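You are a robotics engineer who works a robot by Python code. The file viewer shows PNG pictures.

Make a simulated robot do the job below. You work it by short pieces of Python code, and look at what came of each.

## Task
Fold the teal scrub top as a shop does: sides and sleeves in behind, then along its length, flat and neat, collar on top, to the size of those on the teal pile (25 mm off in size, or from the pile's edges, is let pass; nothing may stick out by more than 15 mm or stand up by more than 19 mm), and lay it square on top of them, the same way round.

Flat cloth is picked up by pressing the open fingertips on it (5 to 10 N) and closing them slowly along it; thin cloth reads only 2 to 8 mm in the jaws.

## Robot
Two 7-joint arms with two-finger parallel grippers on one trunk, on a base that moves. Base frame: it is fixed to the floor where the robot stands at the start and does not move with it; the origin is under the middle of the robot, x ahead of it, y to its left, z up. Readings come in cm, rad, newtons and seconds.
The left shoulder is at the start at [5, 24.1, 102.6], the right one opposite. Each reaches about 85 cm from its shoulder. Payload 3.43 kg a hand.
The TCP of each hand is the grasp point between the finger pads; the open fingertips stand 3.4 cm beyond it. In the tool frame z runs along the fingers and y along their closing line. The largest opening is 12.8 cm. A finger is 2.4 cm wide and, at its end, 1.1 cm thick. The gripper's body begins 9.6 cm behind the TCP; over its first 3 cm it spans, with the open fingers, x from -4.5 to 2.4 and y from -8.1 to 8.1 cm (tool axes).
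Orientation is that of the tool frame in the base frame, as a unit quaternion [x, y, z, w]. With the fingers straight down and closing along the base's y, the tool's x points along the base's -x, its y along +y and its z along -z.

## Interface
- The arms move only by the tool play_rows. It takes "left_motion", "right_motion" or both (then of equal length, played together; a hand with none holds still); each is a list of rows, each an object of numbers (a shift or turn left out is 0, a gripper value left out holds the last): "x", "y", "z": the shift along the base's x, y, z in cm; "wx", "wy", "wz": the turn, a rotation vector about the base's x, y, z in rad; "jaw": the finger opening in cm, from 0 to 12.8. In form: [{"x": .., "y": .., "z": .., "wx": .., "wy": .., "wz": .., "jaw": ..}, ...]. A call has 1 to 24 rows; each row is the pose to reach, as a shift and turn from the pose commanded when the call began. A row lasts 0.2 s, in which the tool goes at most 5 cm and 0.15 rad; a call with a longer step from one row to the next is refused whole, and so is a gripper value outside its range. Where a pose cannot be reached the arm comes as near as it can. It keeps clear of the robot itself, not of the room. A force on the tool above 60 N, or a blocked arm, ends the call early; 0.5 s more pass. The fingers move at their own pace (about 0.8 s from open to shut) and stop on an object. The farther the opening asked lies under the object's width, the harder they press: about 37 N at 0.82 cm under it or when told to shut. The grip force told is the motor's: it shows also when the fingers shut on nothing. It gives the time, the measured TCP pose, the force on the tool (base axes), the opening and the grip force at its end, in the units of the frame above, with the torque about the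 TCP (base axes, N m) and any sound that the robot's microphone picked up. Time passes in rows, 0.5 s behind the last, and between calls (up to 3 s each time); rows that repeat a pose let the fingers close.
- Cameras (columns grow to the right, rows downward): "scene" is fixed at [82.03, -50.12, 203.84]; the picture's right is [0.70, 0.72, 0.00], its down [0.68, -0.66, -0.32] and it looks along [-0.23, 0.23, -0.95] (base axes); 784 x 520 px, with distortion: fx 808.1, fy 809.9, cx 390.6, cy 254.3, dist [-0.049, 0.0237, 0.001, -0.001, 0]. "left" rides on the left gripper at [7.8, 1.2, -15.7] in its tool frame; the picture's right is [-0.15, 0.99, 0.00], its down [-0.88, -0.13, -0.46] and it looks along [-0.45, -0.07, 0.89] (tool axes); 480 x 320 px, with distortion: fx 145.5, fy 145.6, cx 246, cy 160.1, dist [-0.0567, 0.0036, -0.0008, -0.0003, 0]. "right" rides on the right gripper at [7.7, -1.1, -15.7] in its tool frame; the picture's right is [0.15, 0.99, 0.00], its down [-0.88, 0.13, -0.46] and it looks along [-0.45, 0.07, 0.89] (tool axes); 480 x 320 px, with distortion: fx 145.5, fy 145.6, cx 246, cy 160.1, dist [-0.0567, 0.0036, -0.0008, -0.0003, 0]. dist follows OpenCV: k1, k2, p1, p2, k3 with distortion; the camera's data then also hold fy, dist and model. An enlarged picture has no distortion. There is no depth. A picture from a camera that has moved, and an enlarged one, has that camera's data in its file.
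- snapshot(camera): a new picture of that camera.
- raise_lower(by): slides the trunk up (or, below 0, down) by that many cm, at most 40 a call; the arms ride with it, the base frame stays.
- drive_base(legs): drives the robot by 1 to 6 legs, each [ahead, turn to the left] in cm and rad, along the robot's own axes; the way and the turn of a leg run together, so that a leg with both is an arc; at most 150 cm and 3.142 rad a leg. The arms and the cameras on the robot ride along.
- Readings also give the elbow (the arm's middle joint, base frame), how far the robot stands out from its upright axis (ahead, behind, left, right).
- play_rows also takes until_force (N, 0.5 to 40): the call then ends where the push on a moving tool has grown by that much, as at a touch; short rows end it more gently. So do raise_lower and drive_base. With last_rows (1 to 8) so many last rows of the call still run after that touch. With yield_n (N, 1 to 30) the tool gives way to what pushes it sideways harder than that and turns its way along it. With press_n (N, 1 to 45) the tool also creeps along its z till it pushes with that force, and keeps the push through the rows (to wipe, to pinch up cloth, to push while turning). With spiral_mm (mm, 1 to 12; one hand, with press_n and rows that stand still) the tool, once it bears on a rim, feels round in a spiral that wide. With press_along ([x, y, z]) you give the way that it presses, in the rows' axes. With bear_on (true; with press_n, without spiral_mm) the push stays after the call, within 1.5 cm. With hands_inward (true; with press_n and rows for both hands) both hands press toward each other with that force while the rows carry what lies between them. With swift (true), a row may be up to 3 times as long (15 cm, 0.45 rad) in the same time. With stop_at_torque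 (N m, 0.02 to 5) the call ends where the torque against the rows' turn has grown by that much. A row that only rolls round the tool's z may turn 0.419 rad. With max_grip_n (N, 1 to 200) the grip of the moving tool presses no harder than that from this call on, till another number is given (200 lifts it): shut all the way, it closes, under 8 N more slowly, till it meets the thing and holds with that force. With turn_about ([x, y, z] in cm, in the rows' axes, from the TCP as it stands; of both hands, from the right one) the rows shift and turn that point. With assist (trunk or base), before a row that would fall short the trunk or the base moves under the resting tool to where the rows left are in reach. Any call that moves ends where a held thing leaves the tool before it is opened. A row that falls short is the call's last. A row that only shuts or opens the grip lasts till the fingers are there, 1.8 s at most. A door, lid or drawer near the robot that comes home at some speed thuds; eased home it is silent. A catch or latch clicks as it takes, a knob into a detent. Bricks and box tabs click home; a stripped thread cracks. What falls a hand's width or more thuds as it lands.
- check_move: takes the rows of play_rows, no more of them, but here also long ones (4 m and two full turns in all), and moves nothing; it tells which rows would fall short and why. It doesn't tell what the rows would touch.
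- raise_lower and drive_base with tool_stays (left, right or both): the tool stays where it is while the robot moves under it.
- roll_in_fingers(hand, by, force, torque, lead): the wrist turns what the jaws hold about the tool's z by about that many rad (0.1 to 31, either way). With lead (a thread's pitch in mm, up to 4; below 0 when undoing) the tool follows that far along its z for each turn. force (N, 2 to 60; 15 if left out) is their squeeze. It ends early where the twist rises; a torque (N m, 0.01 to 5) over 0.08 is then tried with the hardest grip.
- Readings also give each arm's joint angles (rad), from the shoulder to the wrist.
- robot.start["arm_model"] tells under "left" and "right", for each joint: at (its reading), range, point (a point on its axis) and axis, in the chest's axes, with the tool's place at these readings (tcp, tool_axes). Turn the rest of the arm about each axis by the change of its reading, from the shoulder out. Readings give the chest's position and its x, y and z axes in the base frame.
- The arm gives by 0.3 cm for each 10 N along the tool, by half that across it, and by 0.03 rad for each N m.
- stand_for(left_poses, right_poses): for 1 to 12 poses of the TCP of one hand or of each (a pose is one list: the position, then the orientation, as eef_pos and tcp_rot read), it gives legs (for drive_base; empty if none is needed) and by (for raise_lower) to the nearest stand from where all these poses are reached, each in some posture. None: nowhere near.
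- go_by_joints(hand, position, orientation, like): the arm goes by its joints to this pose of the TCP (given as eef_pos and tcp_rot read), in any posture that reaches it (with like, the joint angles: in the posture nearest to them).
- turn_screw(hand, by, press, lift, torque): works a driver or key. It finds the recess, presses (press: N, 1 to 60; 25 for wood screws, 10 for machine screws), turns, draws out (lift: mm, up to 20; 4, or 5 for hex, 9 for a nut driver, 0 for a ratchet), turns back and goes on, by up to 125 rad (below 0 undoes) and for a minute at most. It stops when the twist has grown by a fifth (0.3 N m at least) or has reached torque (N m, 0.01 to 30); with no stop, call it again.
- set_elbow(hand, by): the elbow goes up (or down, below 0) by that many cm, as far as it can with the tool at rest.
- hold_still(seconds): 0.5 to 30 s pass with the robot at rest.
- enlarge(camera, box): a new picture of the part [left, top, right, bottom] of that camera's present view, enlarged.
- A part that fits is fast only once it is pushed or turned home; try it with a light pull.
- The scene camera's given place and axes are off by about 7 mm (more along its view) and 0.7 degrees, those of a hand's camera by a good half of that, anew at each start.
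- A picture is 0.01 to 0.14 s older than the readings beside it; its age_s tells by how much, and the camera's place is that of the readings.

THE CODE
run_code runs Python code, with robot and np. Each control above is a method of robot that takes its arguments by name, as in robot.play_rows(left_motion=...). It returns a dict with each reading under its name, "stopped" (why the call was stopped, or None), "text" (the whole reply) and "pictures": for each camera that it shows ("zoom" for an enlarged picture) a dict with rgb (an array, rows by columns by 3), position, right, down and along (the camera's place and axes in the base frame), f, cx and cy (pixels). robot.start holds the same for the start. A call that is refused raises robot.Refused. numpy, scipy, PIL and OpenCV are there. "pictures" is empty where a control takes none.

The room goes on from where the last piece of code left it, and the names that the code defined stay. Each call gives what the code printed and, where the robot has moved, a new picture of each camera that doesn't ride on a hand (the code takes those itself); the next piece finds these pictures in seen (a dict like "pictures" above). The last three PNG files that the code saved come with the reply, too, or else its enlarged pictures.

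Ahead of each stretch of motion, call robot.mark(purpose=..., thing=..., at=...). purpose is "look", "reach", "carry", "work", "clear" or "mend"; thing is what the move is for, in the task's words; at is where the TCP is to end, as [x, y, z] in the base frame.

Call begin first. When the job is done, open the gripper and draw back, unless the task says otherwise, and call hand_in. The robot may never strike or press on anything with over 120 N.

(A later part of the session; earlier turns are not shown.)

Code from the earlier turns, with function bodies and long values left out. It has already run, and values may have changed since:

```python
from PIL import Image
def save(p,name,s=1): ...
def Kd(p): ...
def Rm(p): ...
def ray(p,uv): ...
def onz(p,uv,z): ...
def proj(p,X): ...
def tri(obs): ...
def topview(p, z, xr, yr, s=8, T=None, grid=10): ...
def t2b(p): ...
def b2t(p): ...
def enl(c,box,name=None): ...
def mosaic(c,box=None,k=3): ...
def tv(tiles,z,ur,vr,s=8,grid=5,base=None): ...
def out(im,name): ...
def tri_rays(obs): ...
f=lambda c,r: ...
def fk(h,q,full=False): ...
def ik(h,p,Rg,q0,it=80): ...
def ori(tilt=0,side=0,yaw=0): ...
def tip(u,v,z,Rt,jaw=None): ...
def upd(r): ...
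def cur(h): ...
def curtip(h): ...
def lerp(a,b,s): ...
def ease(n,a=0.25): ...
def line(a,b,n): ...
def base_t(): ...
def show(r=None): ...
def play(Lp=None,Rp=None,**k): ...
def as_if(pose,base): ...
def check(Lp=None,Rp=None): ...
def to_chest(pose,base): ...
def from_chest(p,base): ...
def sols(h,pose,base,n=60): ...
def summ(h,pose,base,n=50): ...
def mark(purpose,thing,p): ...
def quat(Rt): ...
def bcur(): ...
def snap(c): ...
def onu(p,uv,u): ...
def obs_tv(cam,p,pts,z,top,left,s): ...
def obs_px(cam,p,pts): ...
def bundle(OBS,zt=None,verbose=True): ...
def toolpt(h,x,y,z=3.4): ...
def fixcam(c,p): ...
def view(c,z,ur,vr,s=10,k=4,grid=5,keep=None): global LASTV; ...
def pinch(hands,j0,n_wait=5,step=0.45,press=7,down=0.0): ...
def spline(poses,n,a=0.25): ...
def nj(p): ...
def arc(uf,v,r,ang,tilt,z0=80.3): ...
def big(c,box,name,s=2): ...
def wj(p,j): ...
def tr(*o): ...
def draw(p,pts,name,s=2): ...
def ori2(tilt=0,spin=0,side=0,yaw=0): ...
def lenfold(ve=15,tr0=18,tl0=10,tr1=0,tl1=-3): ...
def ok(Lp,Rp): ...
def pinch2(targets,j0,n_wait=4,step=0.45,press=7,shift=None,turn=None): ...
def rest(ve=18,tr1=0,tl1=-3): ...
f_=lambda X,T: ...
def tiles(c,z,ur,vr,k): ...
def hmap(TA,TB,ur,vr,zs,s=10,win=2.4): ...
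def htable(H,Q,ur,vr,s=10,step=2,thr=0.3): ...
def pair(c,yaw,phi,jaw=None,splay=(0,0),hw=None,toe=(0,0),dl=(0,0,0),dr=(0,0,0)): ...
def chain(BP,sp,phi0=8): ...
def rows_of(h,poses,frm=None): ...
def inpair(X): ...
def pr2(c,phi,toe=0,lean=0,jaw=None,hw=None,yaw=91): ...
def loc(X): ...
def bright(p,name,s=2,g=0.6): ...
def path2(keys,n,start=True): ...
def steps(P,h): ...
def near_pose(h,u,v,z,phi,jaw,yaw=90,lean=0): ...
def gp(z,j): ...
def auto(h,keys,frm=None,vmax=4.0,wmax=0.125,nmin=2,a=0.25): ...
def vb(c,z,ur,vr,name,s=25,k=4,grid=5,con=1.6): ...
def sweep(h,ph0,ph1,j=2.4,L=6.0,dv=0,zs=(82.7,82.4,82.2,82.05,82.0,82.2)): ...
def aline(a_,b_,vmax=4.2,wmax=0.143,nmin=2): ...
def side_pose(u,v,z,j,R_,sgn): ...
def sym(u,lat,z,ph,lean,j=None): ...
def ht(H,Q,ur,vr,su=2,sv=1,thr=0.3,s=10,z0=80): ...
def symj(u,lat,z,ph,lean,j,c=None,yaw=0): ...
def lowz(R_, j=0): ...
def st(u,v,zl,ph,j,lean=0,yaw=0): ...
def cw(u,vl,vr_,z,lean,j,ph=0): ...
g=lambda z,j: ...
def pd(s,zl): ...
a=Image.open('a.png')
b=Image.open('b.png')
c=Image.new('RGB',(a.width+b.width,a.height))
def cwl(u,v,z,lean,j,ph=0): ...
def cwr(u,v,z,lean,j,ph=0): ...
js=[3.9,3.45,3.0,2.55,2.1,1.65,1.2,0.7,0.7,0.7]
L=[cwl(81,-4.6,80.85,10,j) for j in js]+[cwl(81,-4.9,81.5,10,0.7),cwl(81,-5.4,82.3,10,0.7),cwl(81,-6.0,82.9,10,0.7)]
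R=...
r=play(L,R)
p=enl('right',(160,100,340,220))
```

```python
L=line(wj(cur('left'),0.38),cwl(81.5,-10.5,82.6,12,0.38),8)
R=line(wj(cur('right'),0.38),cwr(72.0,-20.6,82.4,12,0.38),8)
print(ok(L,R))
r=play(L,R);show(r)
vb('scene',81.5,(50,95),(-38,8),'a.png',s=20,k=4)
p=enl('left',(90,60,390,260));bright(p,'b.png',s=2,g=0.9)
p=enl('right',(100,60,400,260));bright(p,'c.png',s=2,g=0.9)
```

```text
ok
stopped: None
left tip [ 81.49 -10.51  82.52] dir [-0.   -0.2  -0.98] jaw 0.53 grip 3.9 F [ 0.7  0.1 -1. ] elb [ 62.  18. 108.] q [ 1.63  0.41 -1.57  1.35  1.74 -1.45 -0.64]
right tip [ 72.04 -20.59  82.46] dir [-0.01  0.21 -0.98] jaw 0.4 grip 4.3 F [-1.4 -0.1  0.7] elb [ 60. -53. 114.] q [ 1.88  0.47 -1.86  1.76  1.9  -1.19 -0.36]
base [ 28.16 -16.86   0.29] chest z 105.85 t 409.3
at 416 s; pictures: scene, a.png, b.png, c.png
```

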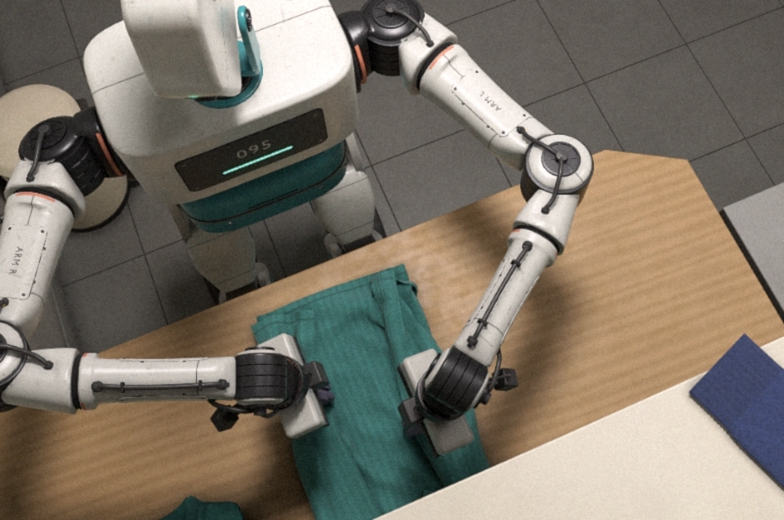

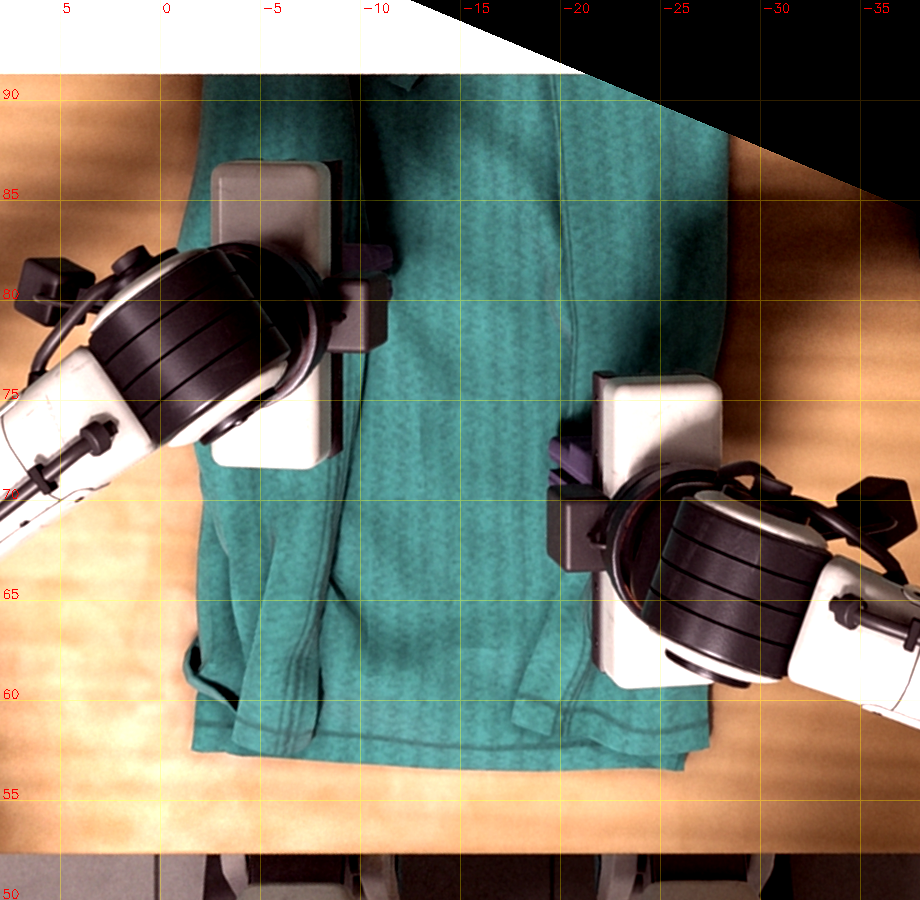

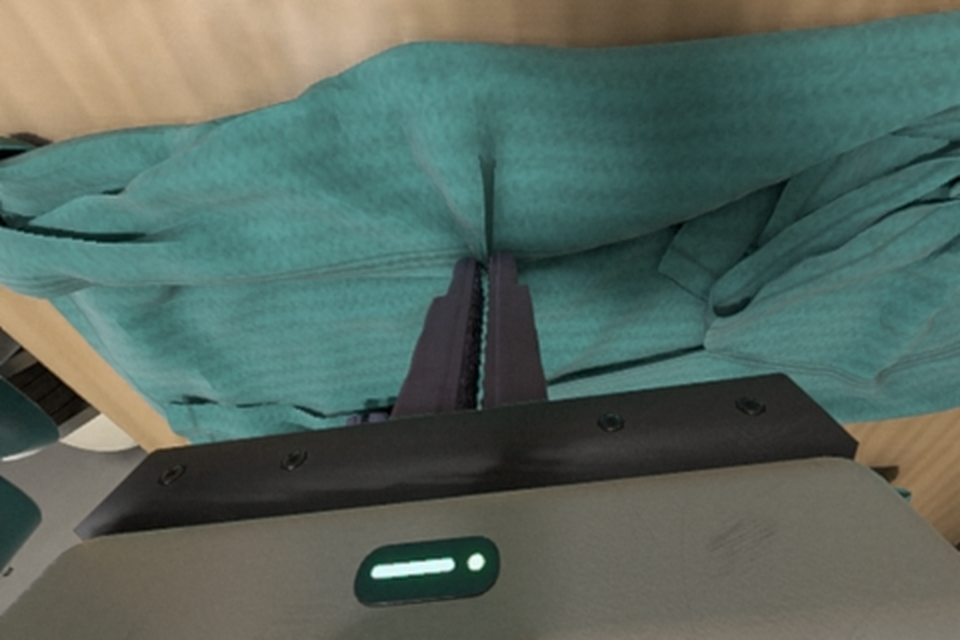

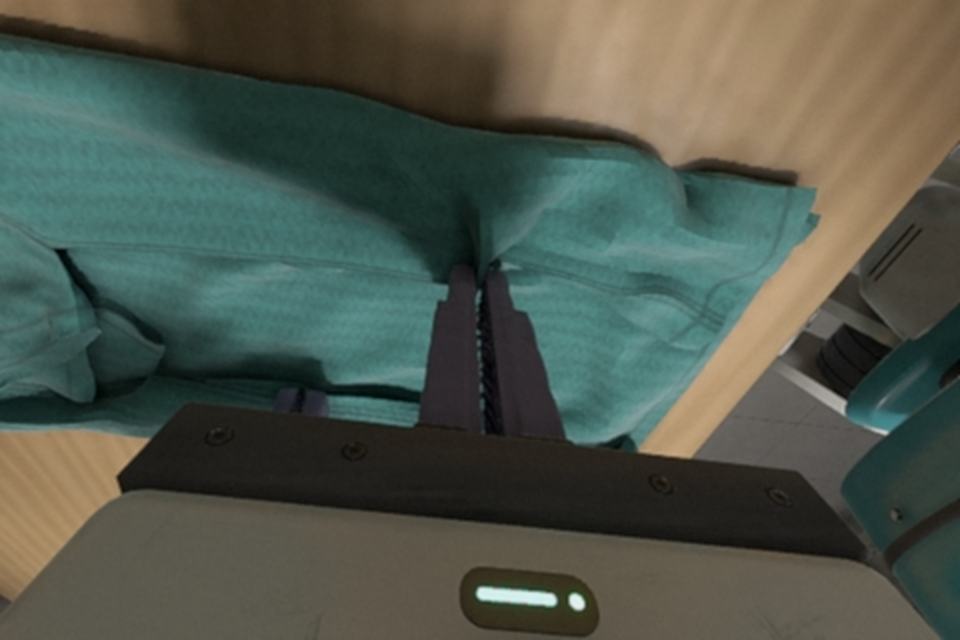

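```python
vb('left',81.2,(55,125),(-20,6),'a.png',s=14,k=3)
vb('right',81.2,(55,125),(-36,-10),'b.png',s=14,k=3)
a=Image.open('a.png');b=Image.open('b.png');c=Image.new('RGB',(a.width+b.width,a.height));c.paste(a,(0,0));c.paste(b,(a.width,0));c.save('a.png')
ur=(56,92);vr=(-12,2)
TS=tiles('scene',82,ur,vr,4);TL=tiles('left',82,ur,vr,3)
H,Q=hmap(TS,TL,ur,vr,np.arange(80,86,0.15));ht(H,Q,ur,vr)
vr=(-31,-17)
TS=tiles('scene',82,ur,vr,4);TR=tiles('right',82,ur,vr,3)
H,Q=hmap(TS,TR,ur,vr,np.arange(80,86,0.15));ht(H,Q,ur,vr)
```

```text
1.5   0.5  -0.5  -1.5  -2.5  -3.5  -4.5  -5.5  -6.5  -7.5  -8.5  -9.5 -10.5 -11.5
   91   0.0   0.0     .     .     .     .     .     .     .     .     .     .     .   5.3
   89   0.0   0.0     .     .     .   2.4   2.4   2.4     .     .   2.0   2.0   2.0   1.1
   87   0.0   0.0   0.0   0.0     .     .     .     .     .   4.2   4.2   4.2   2.0   1.1
   85   0.0   0.2   0.3   0.3   0.6     .     .   3.3   4.4   4.4   4.4   4.4   4.4   0.8
   83     .     .     .     .     .   2.3   3.2     .     .     .     .     .   1.7   1.1
   81     .     .     .     .     .     .     .     .     .     .     .     .     .     .
   79     .     .     .     .     .     .     .     .     .     .     .     .     .     .
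   77     .     .     .     .     .     .   4.5     .     .     .     .     .   2.1     .
   75   5.9     .     .     .     .     .     .     .     .     .   3.9   3.8   3.8   2.1
   73     .     .     .     .     .     .     .     .     .     .   2.4   2.4   2.4   2.4
   71   0.6     .   0.6   0.6     .     .     .     .     .     .     .   2.6   2.4   2.3
   69   0.3   0.3   0.3   0.3   0.3     .   5.7     .     .     .   2.6   2.6   2.6   0.8
   67   0.3   0.3   0.3   0.3   0.3     .     .   3.6     .     .   2.7   2.7   2.6   0.9
   65   0.3   0.3   0.3   0.3     .     .     .     .     .     .   3.0   2.0   2.3   0.9
   63   0.2   2.0   1.8   1.8   1.8   1.8     .     .     .     .     .   0.6   0.8   0.8
   61   0.2   2.3   2.4   2.4   2.4   2.3     .     .     .   2.1   2.0   2.1   2.3   2.3
   59   3.2   2.0   2.4   2.4   2.6   2.7   2.7   2.9     .     .   1.8   1.8     .   0.6
   57   0.3   2.0   1.5   1.5     .     .     .     .   2.3   2.6   2.6   2.7   0.5   0.5
      -17.5 -18.5 -19.5 -20.5 -21.5 -22.5 -23.5 -24.5 -25.5 -26.5 -27.5 -28.5 -29.5 -30.5
   91   3.6     .     .     .     .     .     .     .     .     .     .     .     .     .
   89   2.0   1.8     .     .     .     .     .     .     .     .     .     .     .     .
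   87   0.9   2.0   1.8   1.7   3.5   0.9   0.9     .     .     .     .     .     .     .
   85   2.1   1.8   1.8   1.8   1.7   1.1   5.3   0.0     .   1.5   1.2   1.2   1.2     .
   83   2.0   2.0   1.8   1.8   1.8   1.2   3.3   3.0   3.0   3.0   1.5   1.4   1.4   1.5
   81   3.5   2.0   2.0   1.8   1.8   1.5     .   3.3   3.2   3.2   1.4   1.4   1.4   1.4
   79   0.8   2.3   2.1   2.1   2.1     .   2.7   2.7   2.7     .   1.1   1.1   1.1   0.6
   77   0.8   2.1   2.1   2.1   0.5     .     .   2.6   2.6     .     .   0.8   0.8   0.5
   75     .   1.7   1.7   1.7   1.8     .     .     .     .   2.3   2.3   2.3   2.3   0.0
   73     .     .   1.7   1.8   1.8     .     .     .     .     .     .     .     .   0.0
   71   5.9     .     .     .     .     .     .     .     .     .     .     .     .     .
   69   5.4     .     .     .     .     .     .     .     .     .     .     .     .     .
   67   4.1     .     .     .     .     .     .     .     .     .     .     .     .     .
   65   0.5   0.6     .   0.8   0.8   0.6   0.5     .     .     .     .     .     .     .
   63   1.2   1.2   1.2   2.3   0.9   0.9   0.9     .     .     .     .     .     .     .
   61     .   1.8   1.8   2.0   1.1   0.9     .     .     .     .     .     .     .     .
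   59     .   2.0   2.0   1.8   1.4   1.4   3.6     .   0.9   0.8   0.8   0.8   0.6     .
   57   0.8   0.8   0.6   0.6   0.6   0.8   1.1   1.2   1.4   1.4   0.8   0.6   0.5   2.7
at 450 s; pictures: b.png, a.png
```

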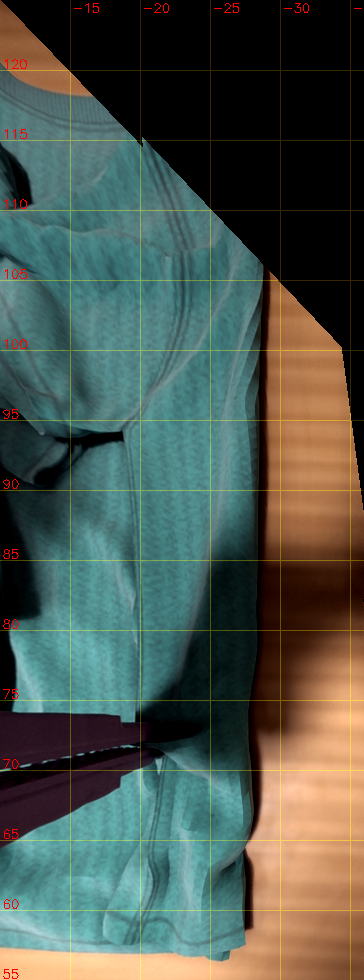

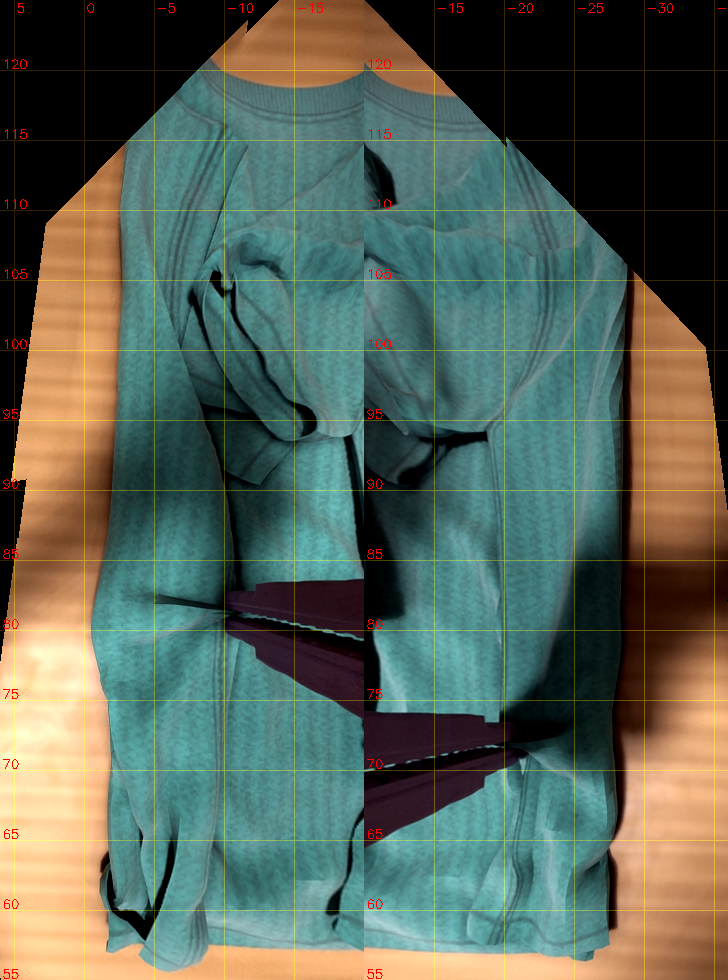

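```python
L=[cwl(81.5,-11.0,82.3,12,0.38),cwl(81.5,-11.5,81.8,12,0.38),cwl(81.5,-11.8,81.3,12,0.38),cwl(81.5,-11.9,80.9,12,0.38),cwl(81.5,-11.9,80.85,12,0.38)]
R=[cwr(72,-20.4,82.2,12,0.38),cwr(72,-20.2,81.7,12,0.38),cwr(72,-20.0,81.25,12,0.38),cwr(72,-20.0,80.9,12,0.38),cwr(72,-20.0,80.85,12,0.38)]
for j in (0.9,1.4,1.9,2.4,2.9,3.4,3.9,4.4,4.4,4.4):
    L.append(cwl(81.5,-11.9,80.85,12,j));R.append(cwr(72,-20.0,80.85,12,j))
print(ok(L,R))
r=play(L,R);show(r)
vb('scene',81.5,(50,95),(-38,8),'a.png',s=20,k=4)
p=enl('left',(90,60,390,260));bright(p,'b.png',s=2,g=0.9)
p=enl('right',(100,60,400,260));bright(p,'c.png',s=2,g=0.9)
```

```text
ok
stopped: None
left tip [ 81.49 -11.89  80.87] dir [ 0.   -0.21 -0.98] jaw 4.44 grip 0.0 F [-0.1 -0.5  0.7] elb [ 62.  17. 107.] q [ 1.6   0.39 -1.57  1.35  1.72 -1.41 -0.62]
right tip [ 71.96 -19.98  80.88] dir [ 0.01  0.21 -0.98] jaw 4.37 grip 0.2 F [-1.8  1.1  0.5] elb [ 61. -53. 113.] q [ 1.86  0.46 -1.88  1.78  1.86 -1.15 -0.34]
base [ 28.16 -16.86   0.29] chest z 105.85 t 453.9
at 454 s; pictures: scene, a.png, b.png, c.png
```

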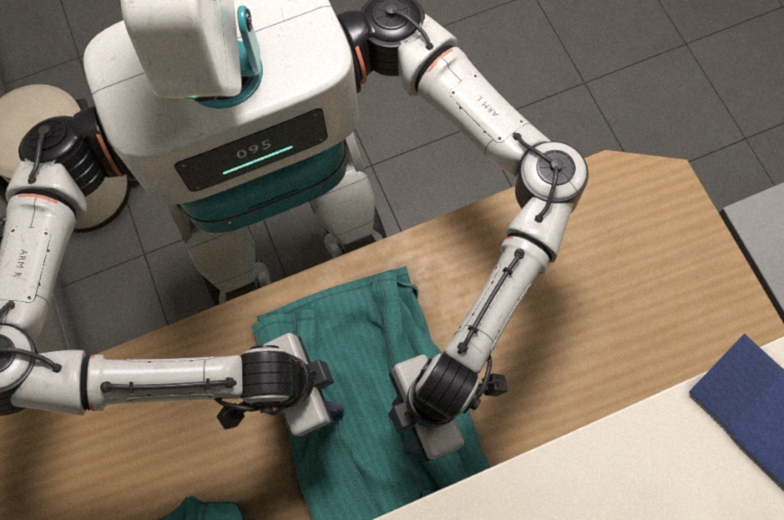

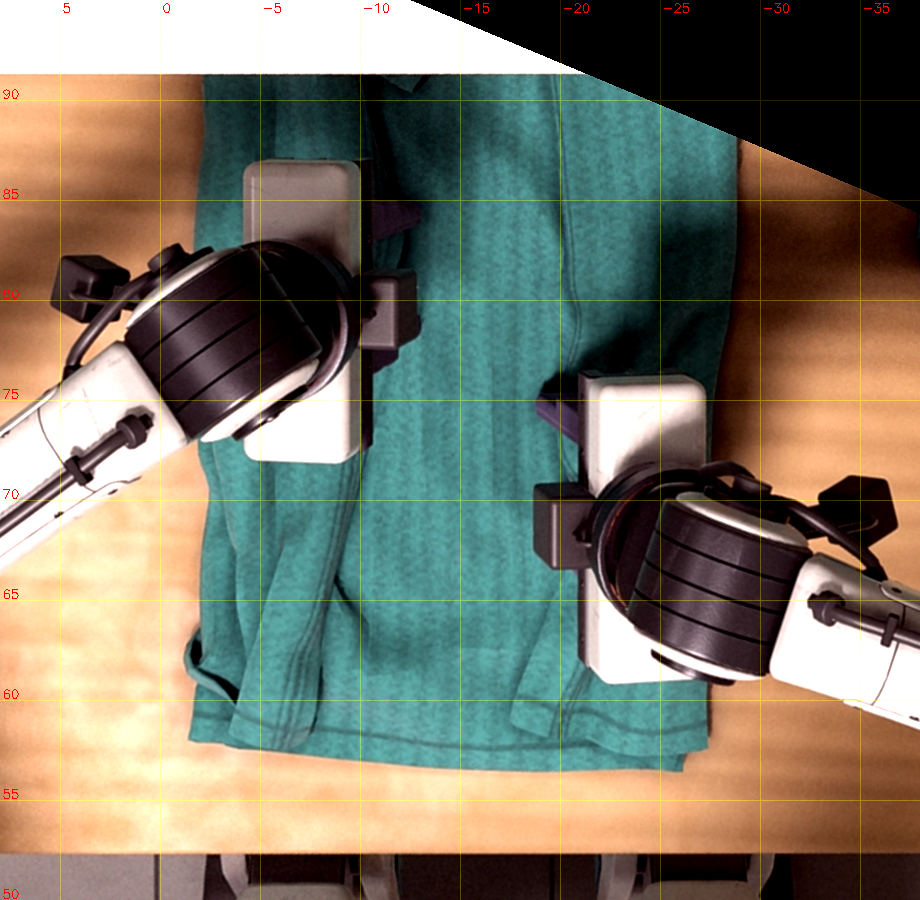

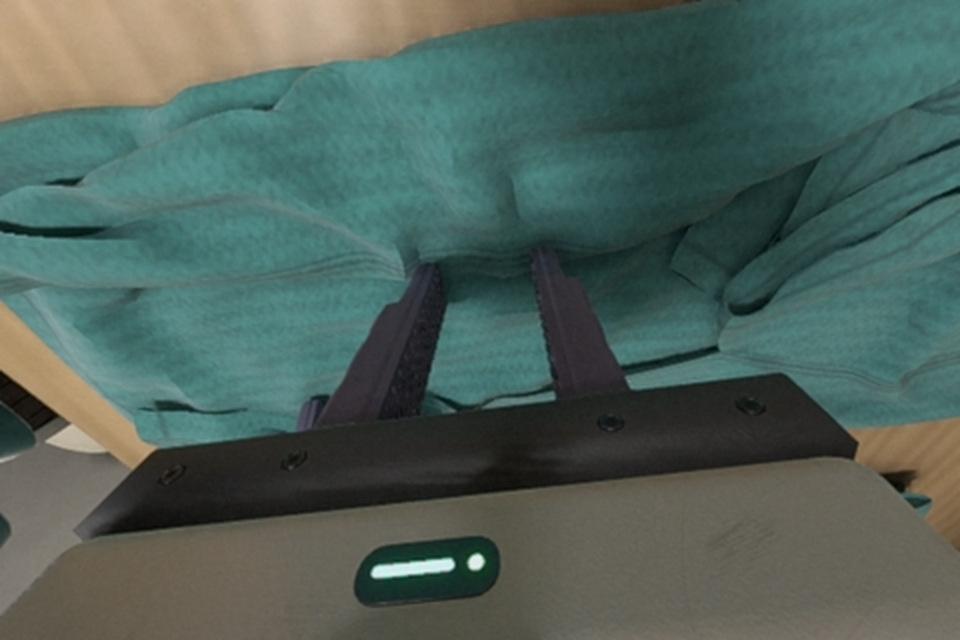

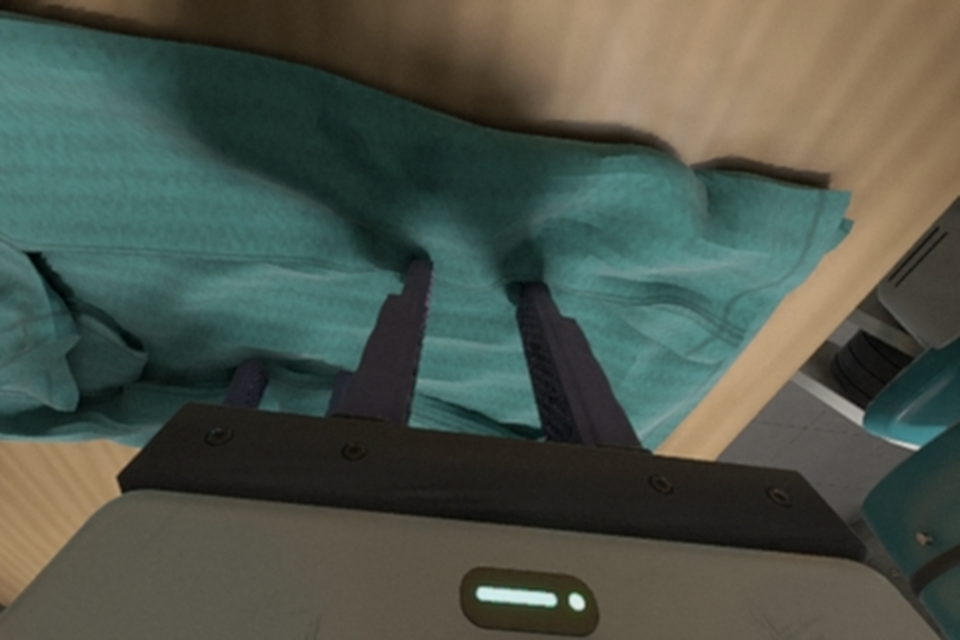

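```python
mark('mend','hem corners of the side flaps',(61,-7,90))
L=spline([cur('left'),cwl(81,-11.9,85,12,4.4),cwl(72,-9,88.5,12,4.2),cwl(62,-7,88,12,4.0)],11)
R=spline([cur('right'),cwr(72,-20,84.5,12,4.4),cwr(67,-21,88,12,4.2),cwr(62,-22,88,12,4.0)],11)
print(steps(L,'left'),steps(R,'right'),ok(L,R))
r=play(L,R);show(r)
vb('scene',81.5,(50,95),(-38,8),'a.png',s=20,k=4)
p=enl('left',(140,60,400,230));bright(p,'b.png',s=2,g=0.9)
p=enl('right',(90,60,350,230));bright(p,'c.png',s=2,g=0.9)
```

```text
(np.float64(4.34), np.float64(0.003)) (np.float64(2.71), np.float64(0.003)) ok
stopped: None
left tip [62.03 -7.05 87.99] dir [ 0.   -0.21 -0.98] jaw 4.15 grip 0.2 F [ 1.7  0.1 -1. ] elb [ 56.  28. 110.] q [ 1.75  0.78 -1.46  2.2   1.84 -1.48 -0.14]
right tip [ 62.02 -22.04  87.97] dir [ 0.    0.2  -0.98] jaw 4.06 grip 0.1 F [-0.4  0.9  0. ] elb [ 57. -57. 118.] q [ 2.06  0.61 -1.79  2.14  1.97 -1.22 -0.12]
base [ 28.16 -16.86   0.29] chest z 105.96 t 456.7
at 457 s; pictures: scene, a.png, b.png, c.png
```

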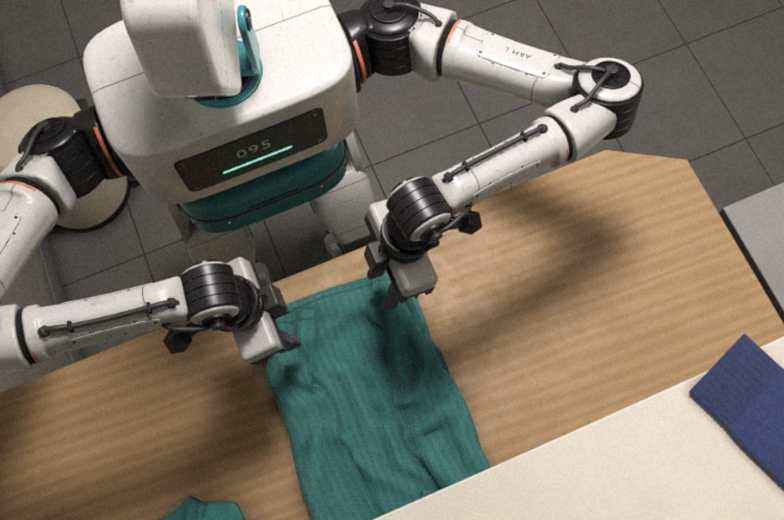

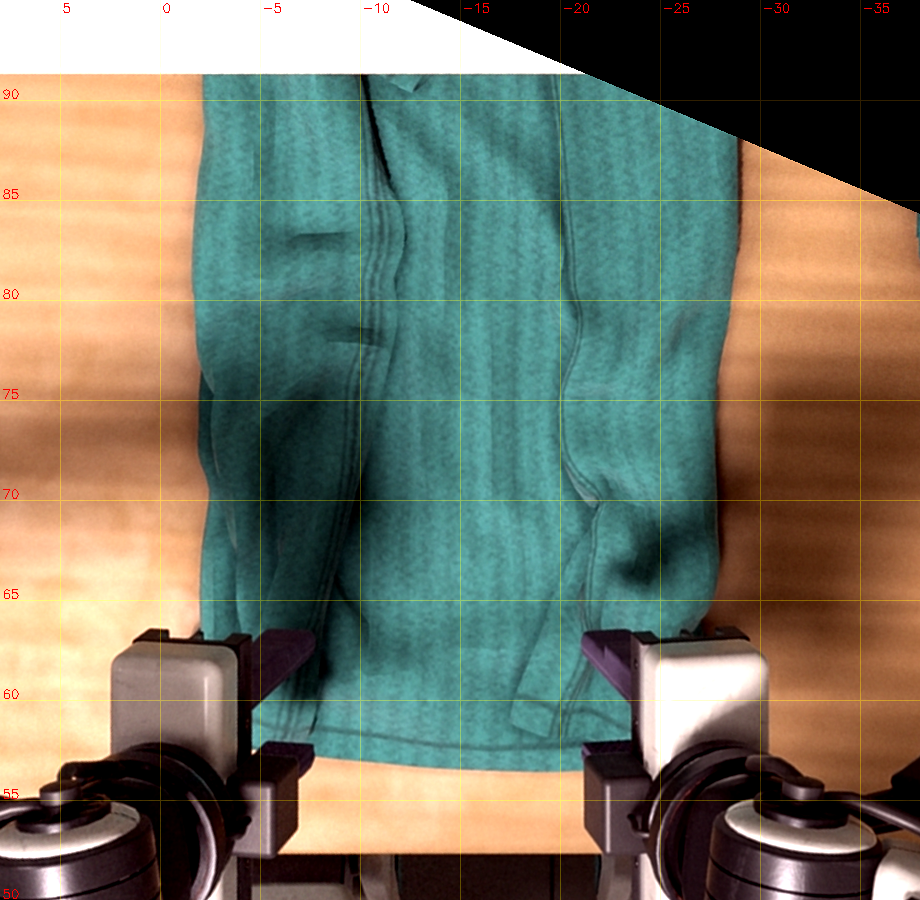

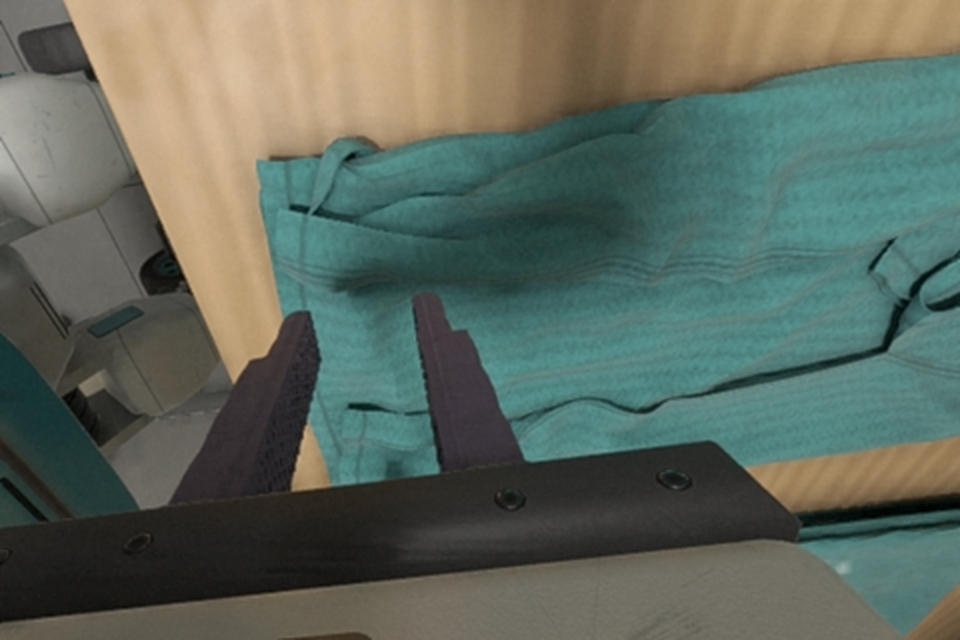

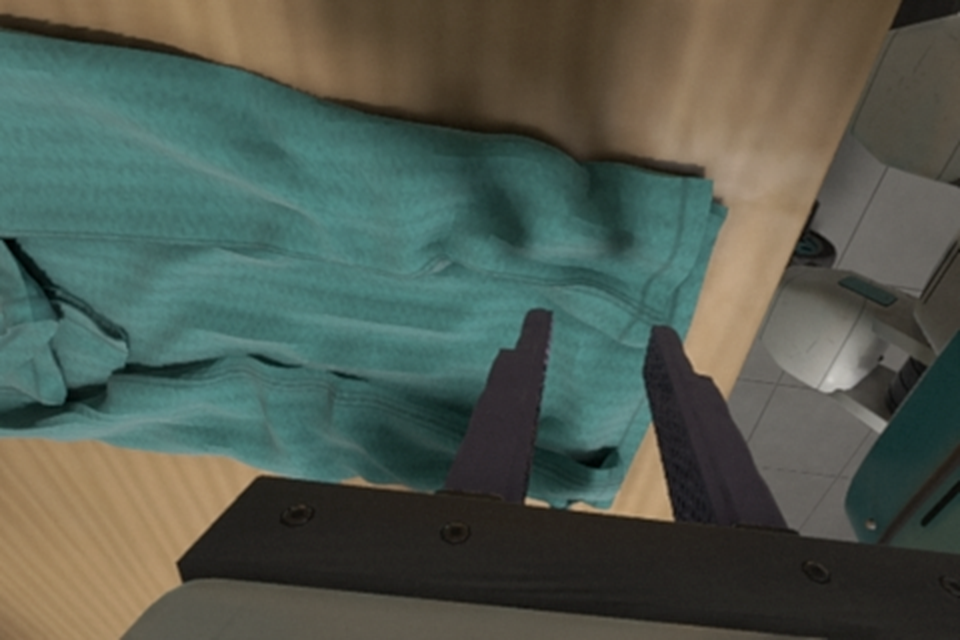

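```python
p=enl('left',(195,85,285,160));bright(p,'b.png',s=2,g=0.85)
p=enl('right',(200,85,300,165));bright(p,'c.png',s=2,g=0.85)
ur=(55,92);vr=(-13,0)
TS=tiles('scene',82,ur,vr,4);TL=tiles('left',82,ur,vr,3)
H,Q=hmap(TS,TL,ur,vr,np.arange(80,86,0.15));ht(H,Q,ur,vr)
vr=(-30,-16)
TS=tiles('scene',82,ur,vr,4);TR=tiles('right',82,ur,vr,3)
H,Q=hmap(TS,TR,ur,vr,np.arange(80,86,0.15));ht(H,Q,ur,vr)
vb('left',82,(53,80),(-16,2),'a.png',s=30,k=5,grid=2)
```

```text
-0.5  -1.5  -2.5  -3.5  -4.5  -5.5  -6.5  -7.5  -8.5  -9.5 -10.5 -11.5 -12.5
   91   0.0     .     .     .     .     .   4.7   4.5   4.5   4.4   4.2     .   2.4
   89   0.0   0.0   0.0     .     .   1.7     .     .     .     .     .     .     .
   87   0.0   0.0   0.0     .   1.7   1.5   1.4   1.5   1.7     .   1.5     .     .
   85   0.0   0.0   0.0   0.0   2.1   5.7   1.4   1.4   1.4     .     .     .     .
   83   0.5   0.5   0.5   2.4   2.4   5.4     .   1.7   1.7     .     .   0.9   4.7
   81   0.9   0.9     .   2.6   2.7   2.6   2.4   1.8   1.7   1.4   1.1   1.1   1.1
   79   0.0     .     .     .   1.7   1.7   1.7   1.8   1.8     .     .   0.9   0.9
   77   0.0   0.0   0.0     .   1.7   1.7   2.3   2.3   2.0     .     .   1.1   1.1
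   75   0.0   0.0   0.0   2.4   2.4   2.9   2.7   1.4   1.2   1.1   0.9   0.9   0.9
   73   0.0   0.0   2.6   2.4   2.9   3.0   3.3   1.8   1.5   1.2   1.1   0.9   0.8
   71   0.0   0.0   2.6   2.6   3.0   3.0   3.0   2.4   1.8   1.5   1.4   0.6   0.5
   69   0.0   0.0   0.0     .   2.9   3.0   3.2   3.2   3.3   1.7   1.7   0.5   0.5
   67   0.0   0.0   0.0     .     .     .     .   3.3     .     .     .   0.6   0.5
   65   0.3   0.3     .   2.4   2.4     .     .     .     .     .     .     .     .
   63     .     .     .     .     .     .     .   2.4   2.4   2.3     .     .     .
   61     .     .     .     .     .     .     .   2.4   2.4   2.3   2.1   2.0   0.0
   59     .     .   0.8   0.6   0.5     .     .   5.7     .     .   0.6   1.2   1.7
   57     .     .     .     .     .     .     .     .     .     .   0.5     .     .
      -16.5 -17.5 -18.5 -19.5 -20.5 -21.5 -22.5 -23.5 -24.5 -25.5 -26.5 -27.5 -28.5 -29.5
   91   3.2   3.2     .     .     .     .     .     .     .     .     .     .     .     .
   89   0.6   0.6     .     .     .     .     .     .     .     .     .     .     .     .
   87   1.1   0.9   2.1   1.8   1.7   3.8   0.9   0.9     .     .     .     .     .     .
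   85   0.5   0.9   1.4   1.7   1.7   1.7   0.9   0.9   4.1   4.1   1.2   0.8   0.6   0.6
   83   0.5   2.1   2.1   1.7   1.7   1.5   0.9   3.8   3.8   3.8     .   0.3   0.3   0.3
   81   0.5   3.8   3.8   1.7   1.7   1.5   1.5   3.6   3.5     .     .   0.0   0.0   0.0
   79   0.8   0.6   2.3   2.3   2.1   2.1   2.0     .     .   2.0   0.0   0.0   0.0   0.0
   77   0.9   0.6   3.9   4.1   2.0   2.0   2.0   2.1   2.0   1.8   0.0   0.0   0.0   0.0
   75   1.1   0.6   0.6   5.4   1.2   1.4     .   2.0   2.0   0.5   0.5   0.3   0.3   0.3
   73   1.1   0.6   0.6   4.1   1.5   1.7   1.8   2.0   2.0   0.8   0.8   0.8   0.6   0.6
   71   1.1   0.9   0.8   1.1   1.7   2.0   2.1   2.1   2.4   1.2   1.1   1.1   0.9   0.9
   69   0.9   0.9   0.9   0.9   2.4   2.3   2.3   2.3   1.8   1.7   1.2   1.2   1.1   1.1
   67     .     .     .   0.6   2.6   2.4   2.4   2.6   2.6   2.0   0.9   0.9   0.8   0.8
   65     .     .     .     .     .     .   1.7   1.7   2.7     .   0.8   0.8   0.6   0.5
   63     .     .     .     .   1.8     .     .   4.8     .     .     .     .     .     .
   61     .   1.4   1.4   1.7   1.8   1.2     .     .     .     .     .     .     .     .
   59     .     .     .     .   1.2   1.5     .     .     .     .     .     .     .     .
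   57     .     .     .   0.3     .     .     .     .     .     .     .     .     .     .
at 457 s; pictures: b.png, c.png, a.png
```

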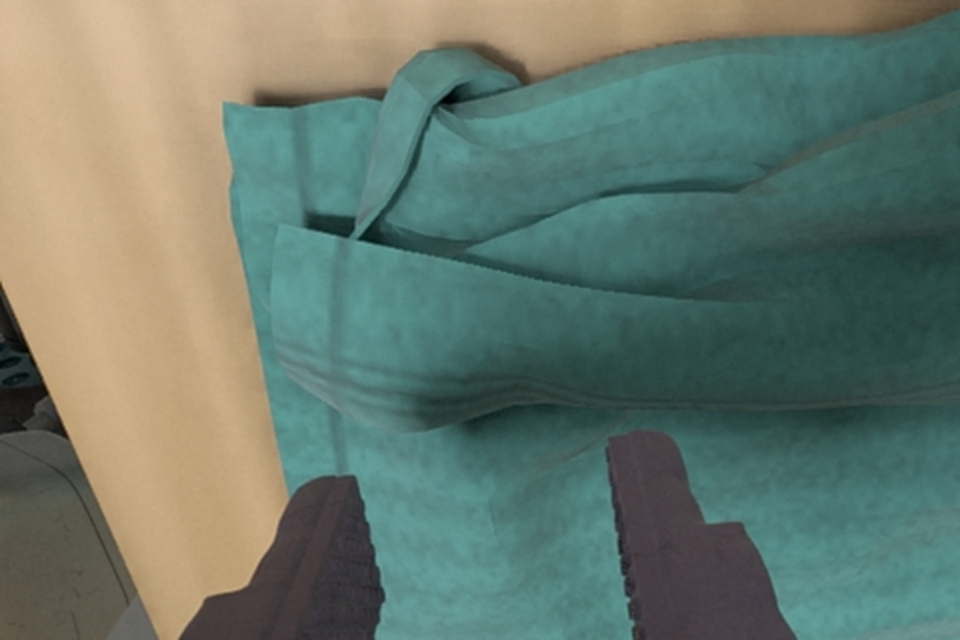

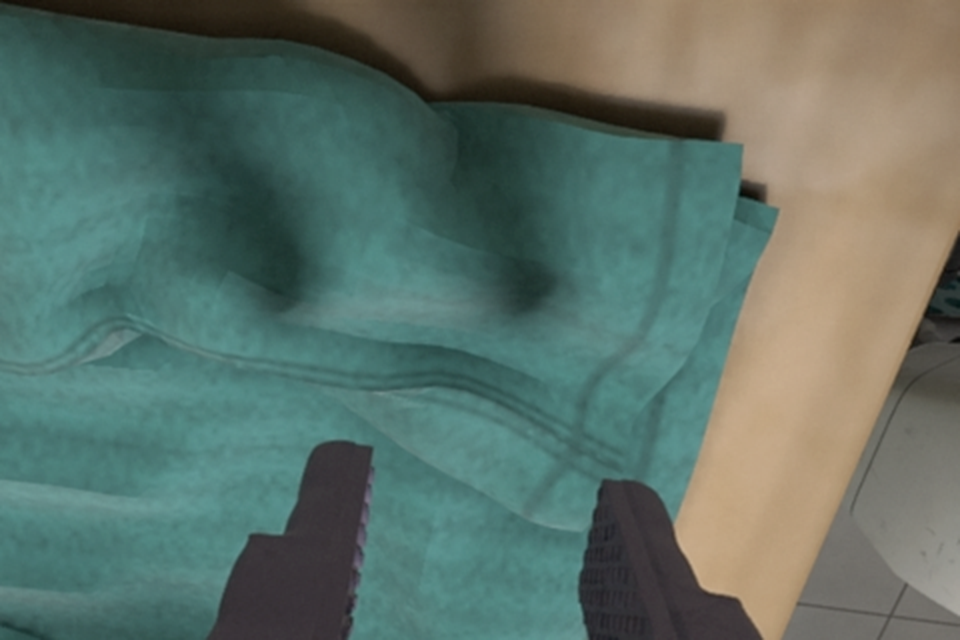

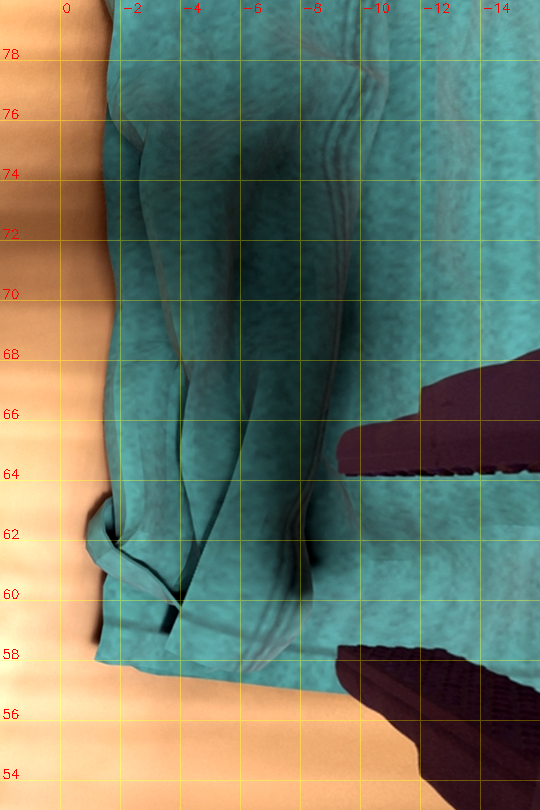

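```python
mark('mend','hem corners of the side flaps',(60.7,-7.6,84.3))
L=line(cur('left'),cwl(60.7,-7.6,80.95,12,4.0),6)
R=line(cur('right'),cwr(61.3,-20.7,80.9,12,4.0),6)
for j in [4.0,3.55,3.1,2.65,2.2,1.75,1.3,0.85,0.38,0.38,0.38]:
    d=(4.0-max(j,0.6))/2
    L.append(cwl(60.7+d,-7.6,80.9,12,j));R.append(cwr(61.3+d,-20.7,80.85,12,j))
for dv,z in ((0.2,81.5),(0.6,82.2),(1.2,82.7)):
    L.append(cwl(62.4,-7.6-dv,z,12,0.38));R.append(cwr(63.0-dv*0.4,-20.7,z-dv*0.4,12,0.38))
print(steps(L,'left'),steps(R,'right'),ok(L,R))
r=play(L,R);show(r)
vb('scene',81.5,(50,95),(-38,8),'a.png',s=20,k=4)
p=enl('left',(140,60,400,230));bright(p,'b.png',s=2,g=0.9)
p=enl('right',(90,60,350,230));bright(p,'c.png',s=2,g=0.9)
```

```text
(np.float64(1.59), np.float64(0.001)) (np.float64(1.6), np.float64(0.001)) ok
stopped: None
left tip [62.39 -8.76 82.75] dir [-0.   -0.2  -0.98] jaw 0.46 grip 3.1 F [0.8 0.2 0.4] elb [ 57.  26. 108.] q [ 1.66  0.72 -1.55  2.19  1.7  -1.39 -0.1 ]
right tip [ 62.58 -20.64  82.23] dir [-0.    0.21 -0.98] jaw 0.43 grip 3.0 F [-1.5 -0.5  0.1] elb [ 59. -55. 116.] q [ 1.95  0.55 -1.87  2.13  1.82 -1.11 -0.07]
base [ 28.16 -16.86   0.29] chest z 105.97 t 461.2
at 461 s; pictures: scene, a.png, b.png, c.png
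```

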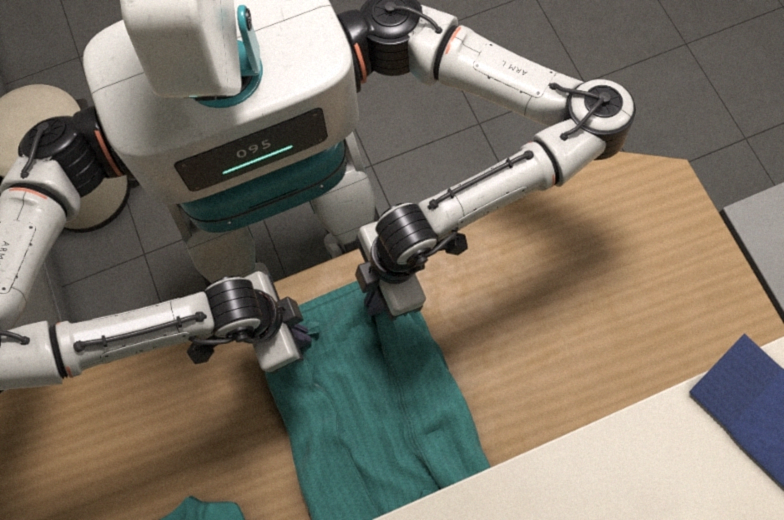

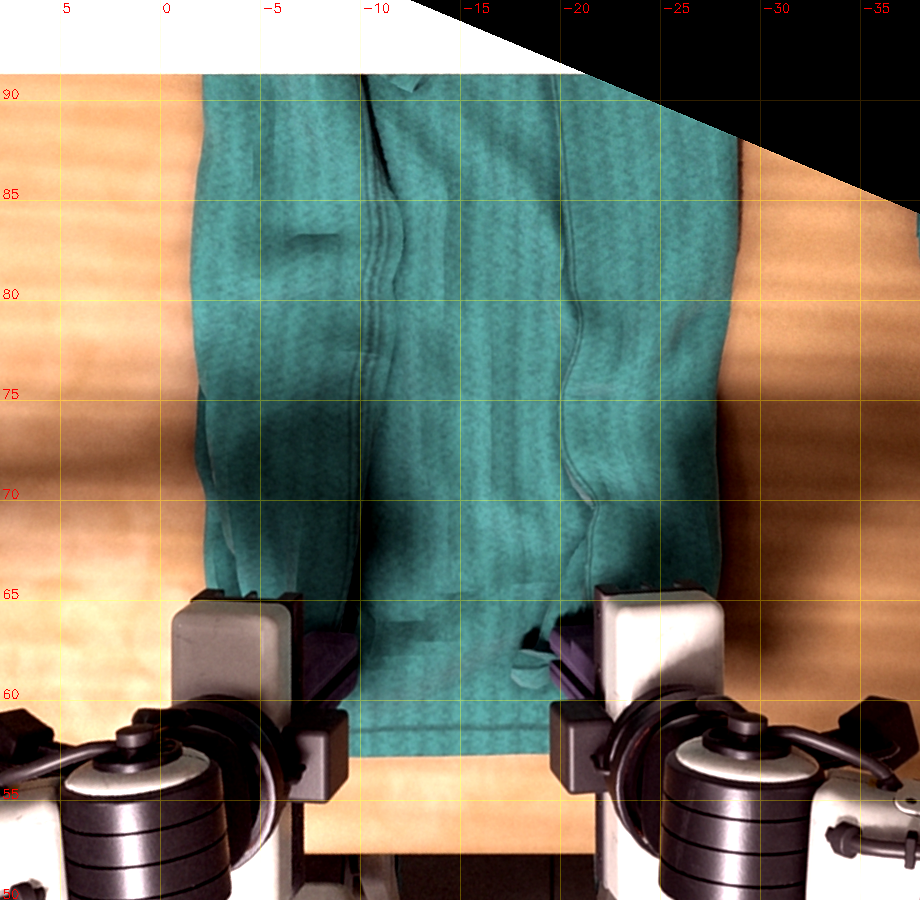

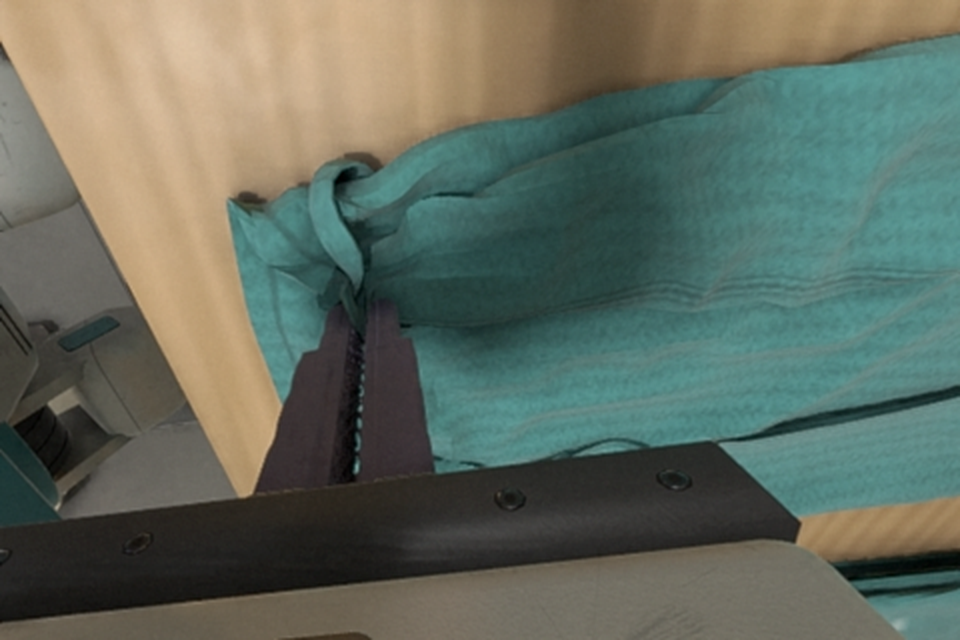

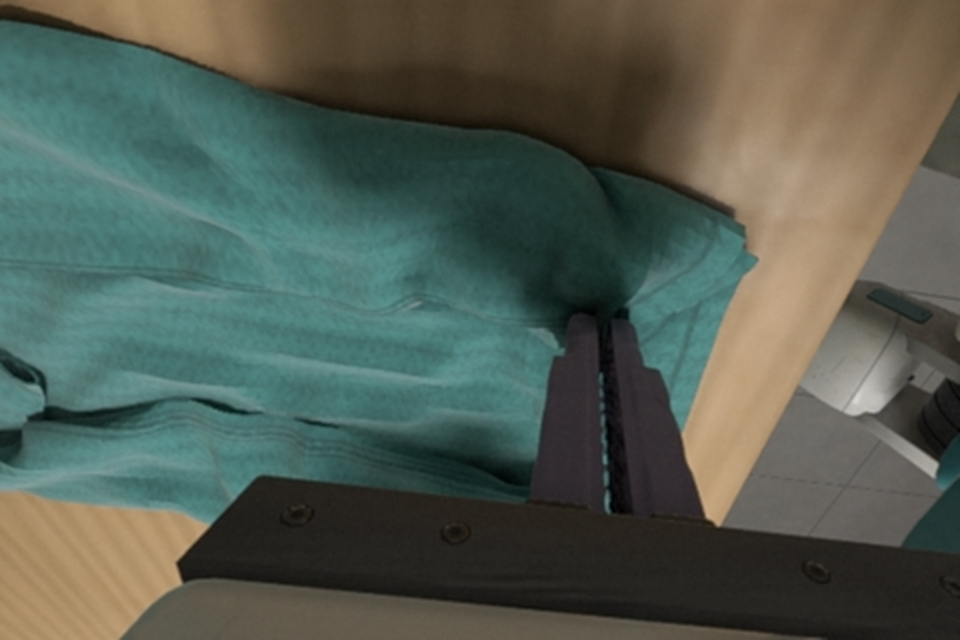

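```python
L=line(wj(cur('left'),0.38),cwl(60.0,-12.2,82.7,15,0.38),8)
R=line(wj(cur('right'),0.38),cwr(60.2,-20.5,82.2,15,0.38),8)
print(ok(L,R))
r=play(L,R);show(r)
vb('scene',81.5,(50,95),(-38,8),'a.png',s=20,k=4)
p=enl('left',(140,60,400,230));bright(p,'b.png',s=2,g=0.9)
p=enl('right',(90,60,350,230));bright(p,'c.png',s=2,g=0.9)
```

```text
ok
stopped: None
left tip [ 60.03 -12.2   82.71] dir [-0.   -0.26 -0.97] jaw 0.46 grip 3.1 F [ 0.6 -0.3 -0.6] elb [ 59.  25. 108.] q [ 1.67  0.66 -1.56  2.25  1.67 -1.32  0.01]
right tip [ 60.14 -20.52  82.17] dir [-0.    0.26 -0.97] jaw 0.43 grip 2.5 F [0.1 1.  0.6] elb [ 58. -57. 116.] q [ 1.96  0.59 -1.88  2.24  1.78 -1.04  0.  ]
base [ 28.16 -16.86   0.29] chest z 105.95 t 463.3
at 464 s; pictures: scene, a.png, b.png, c.png
```

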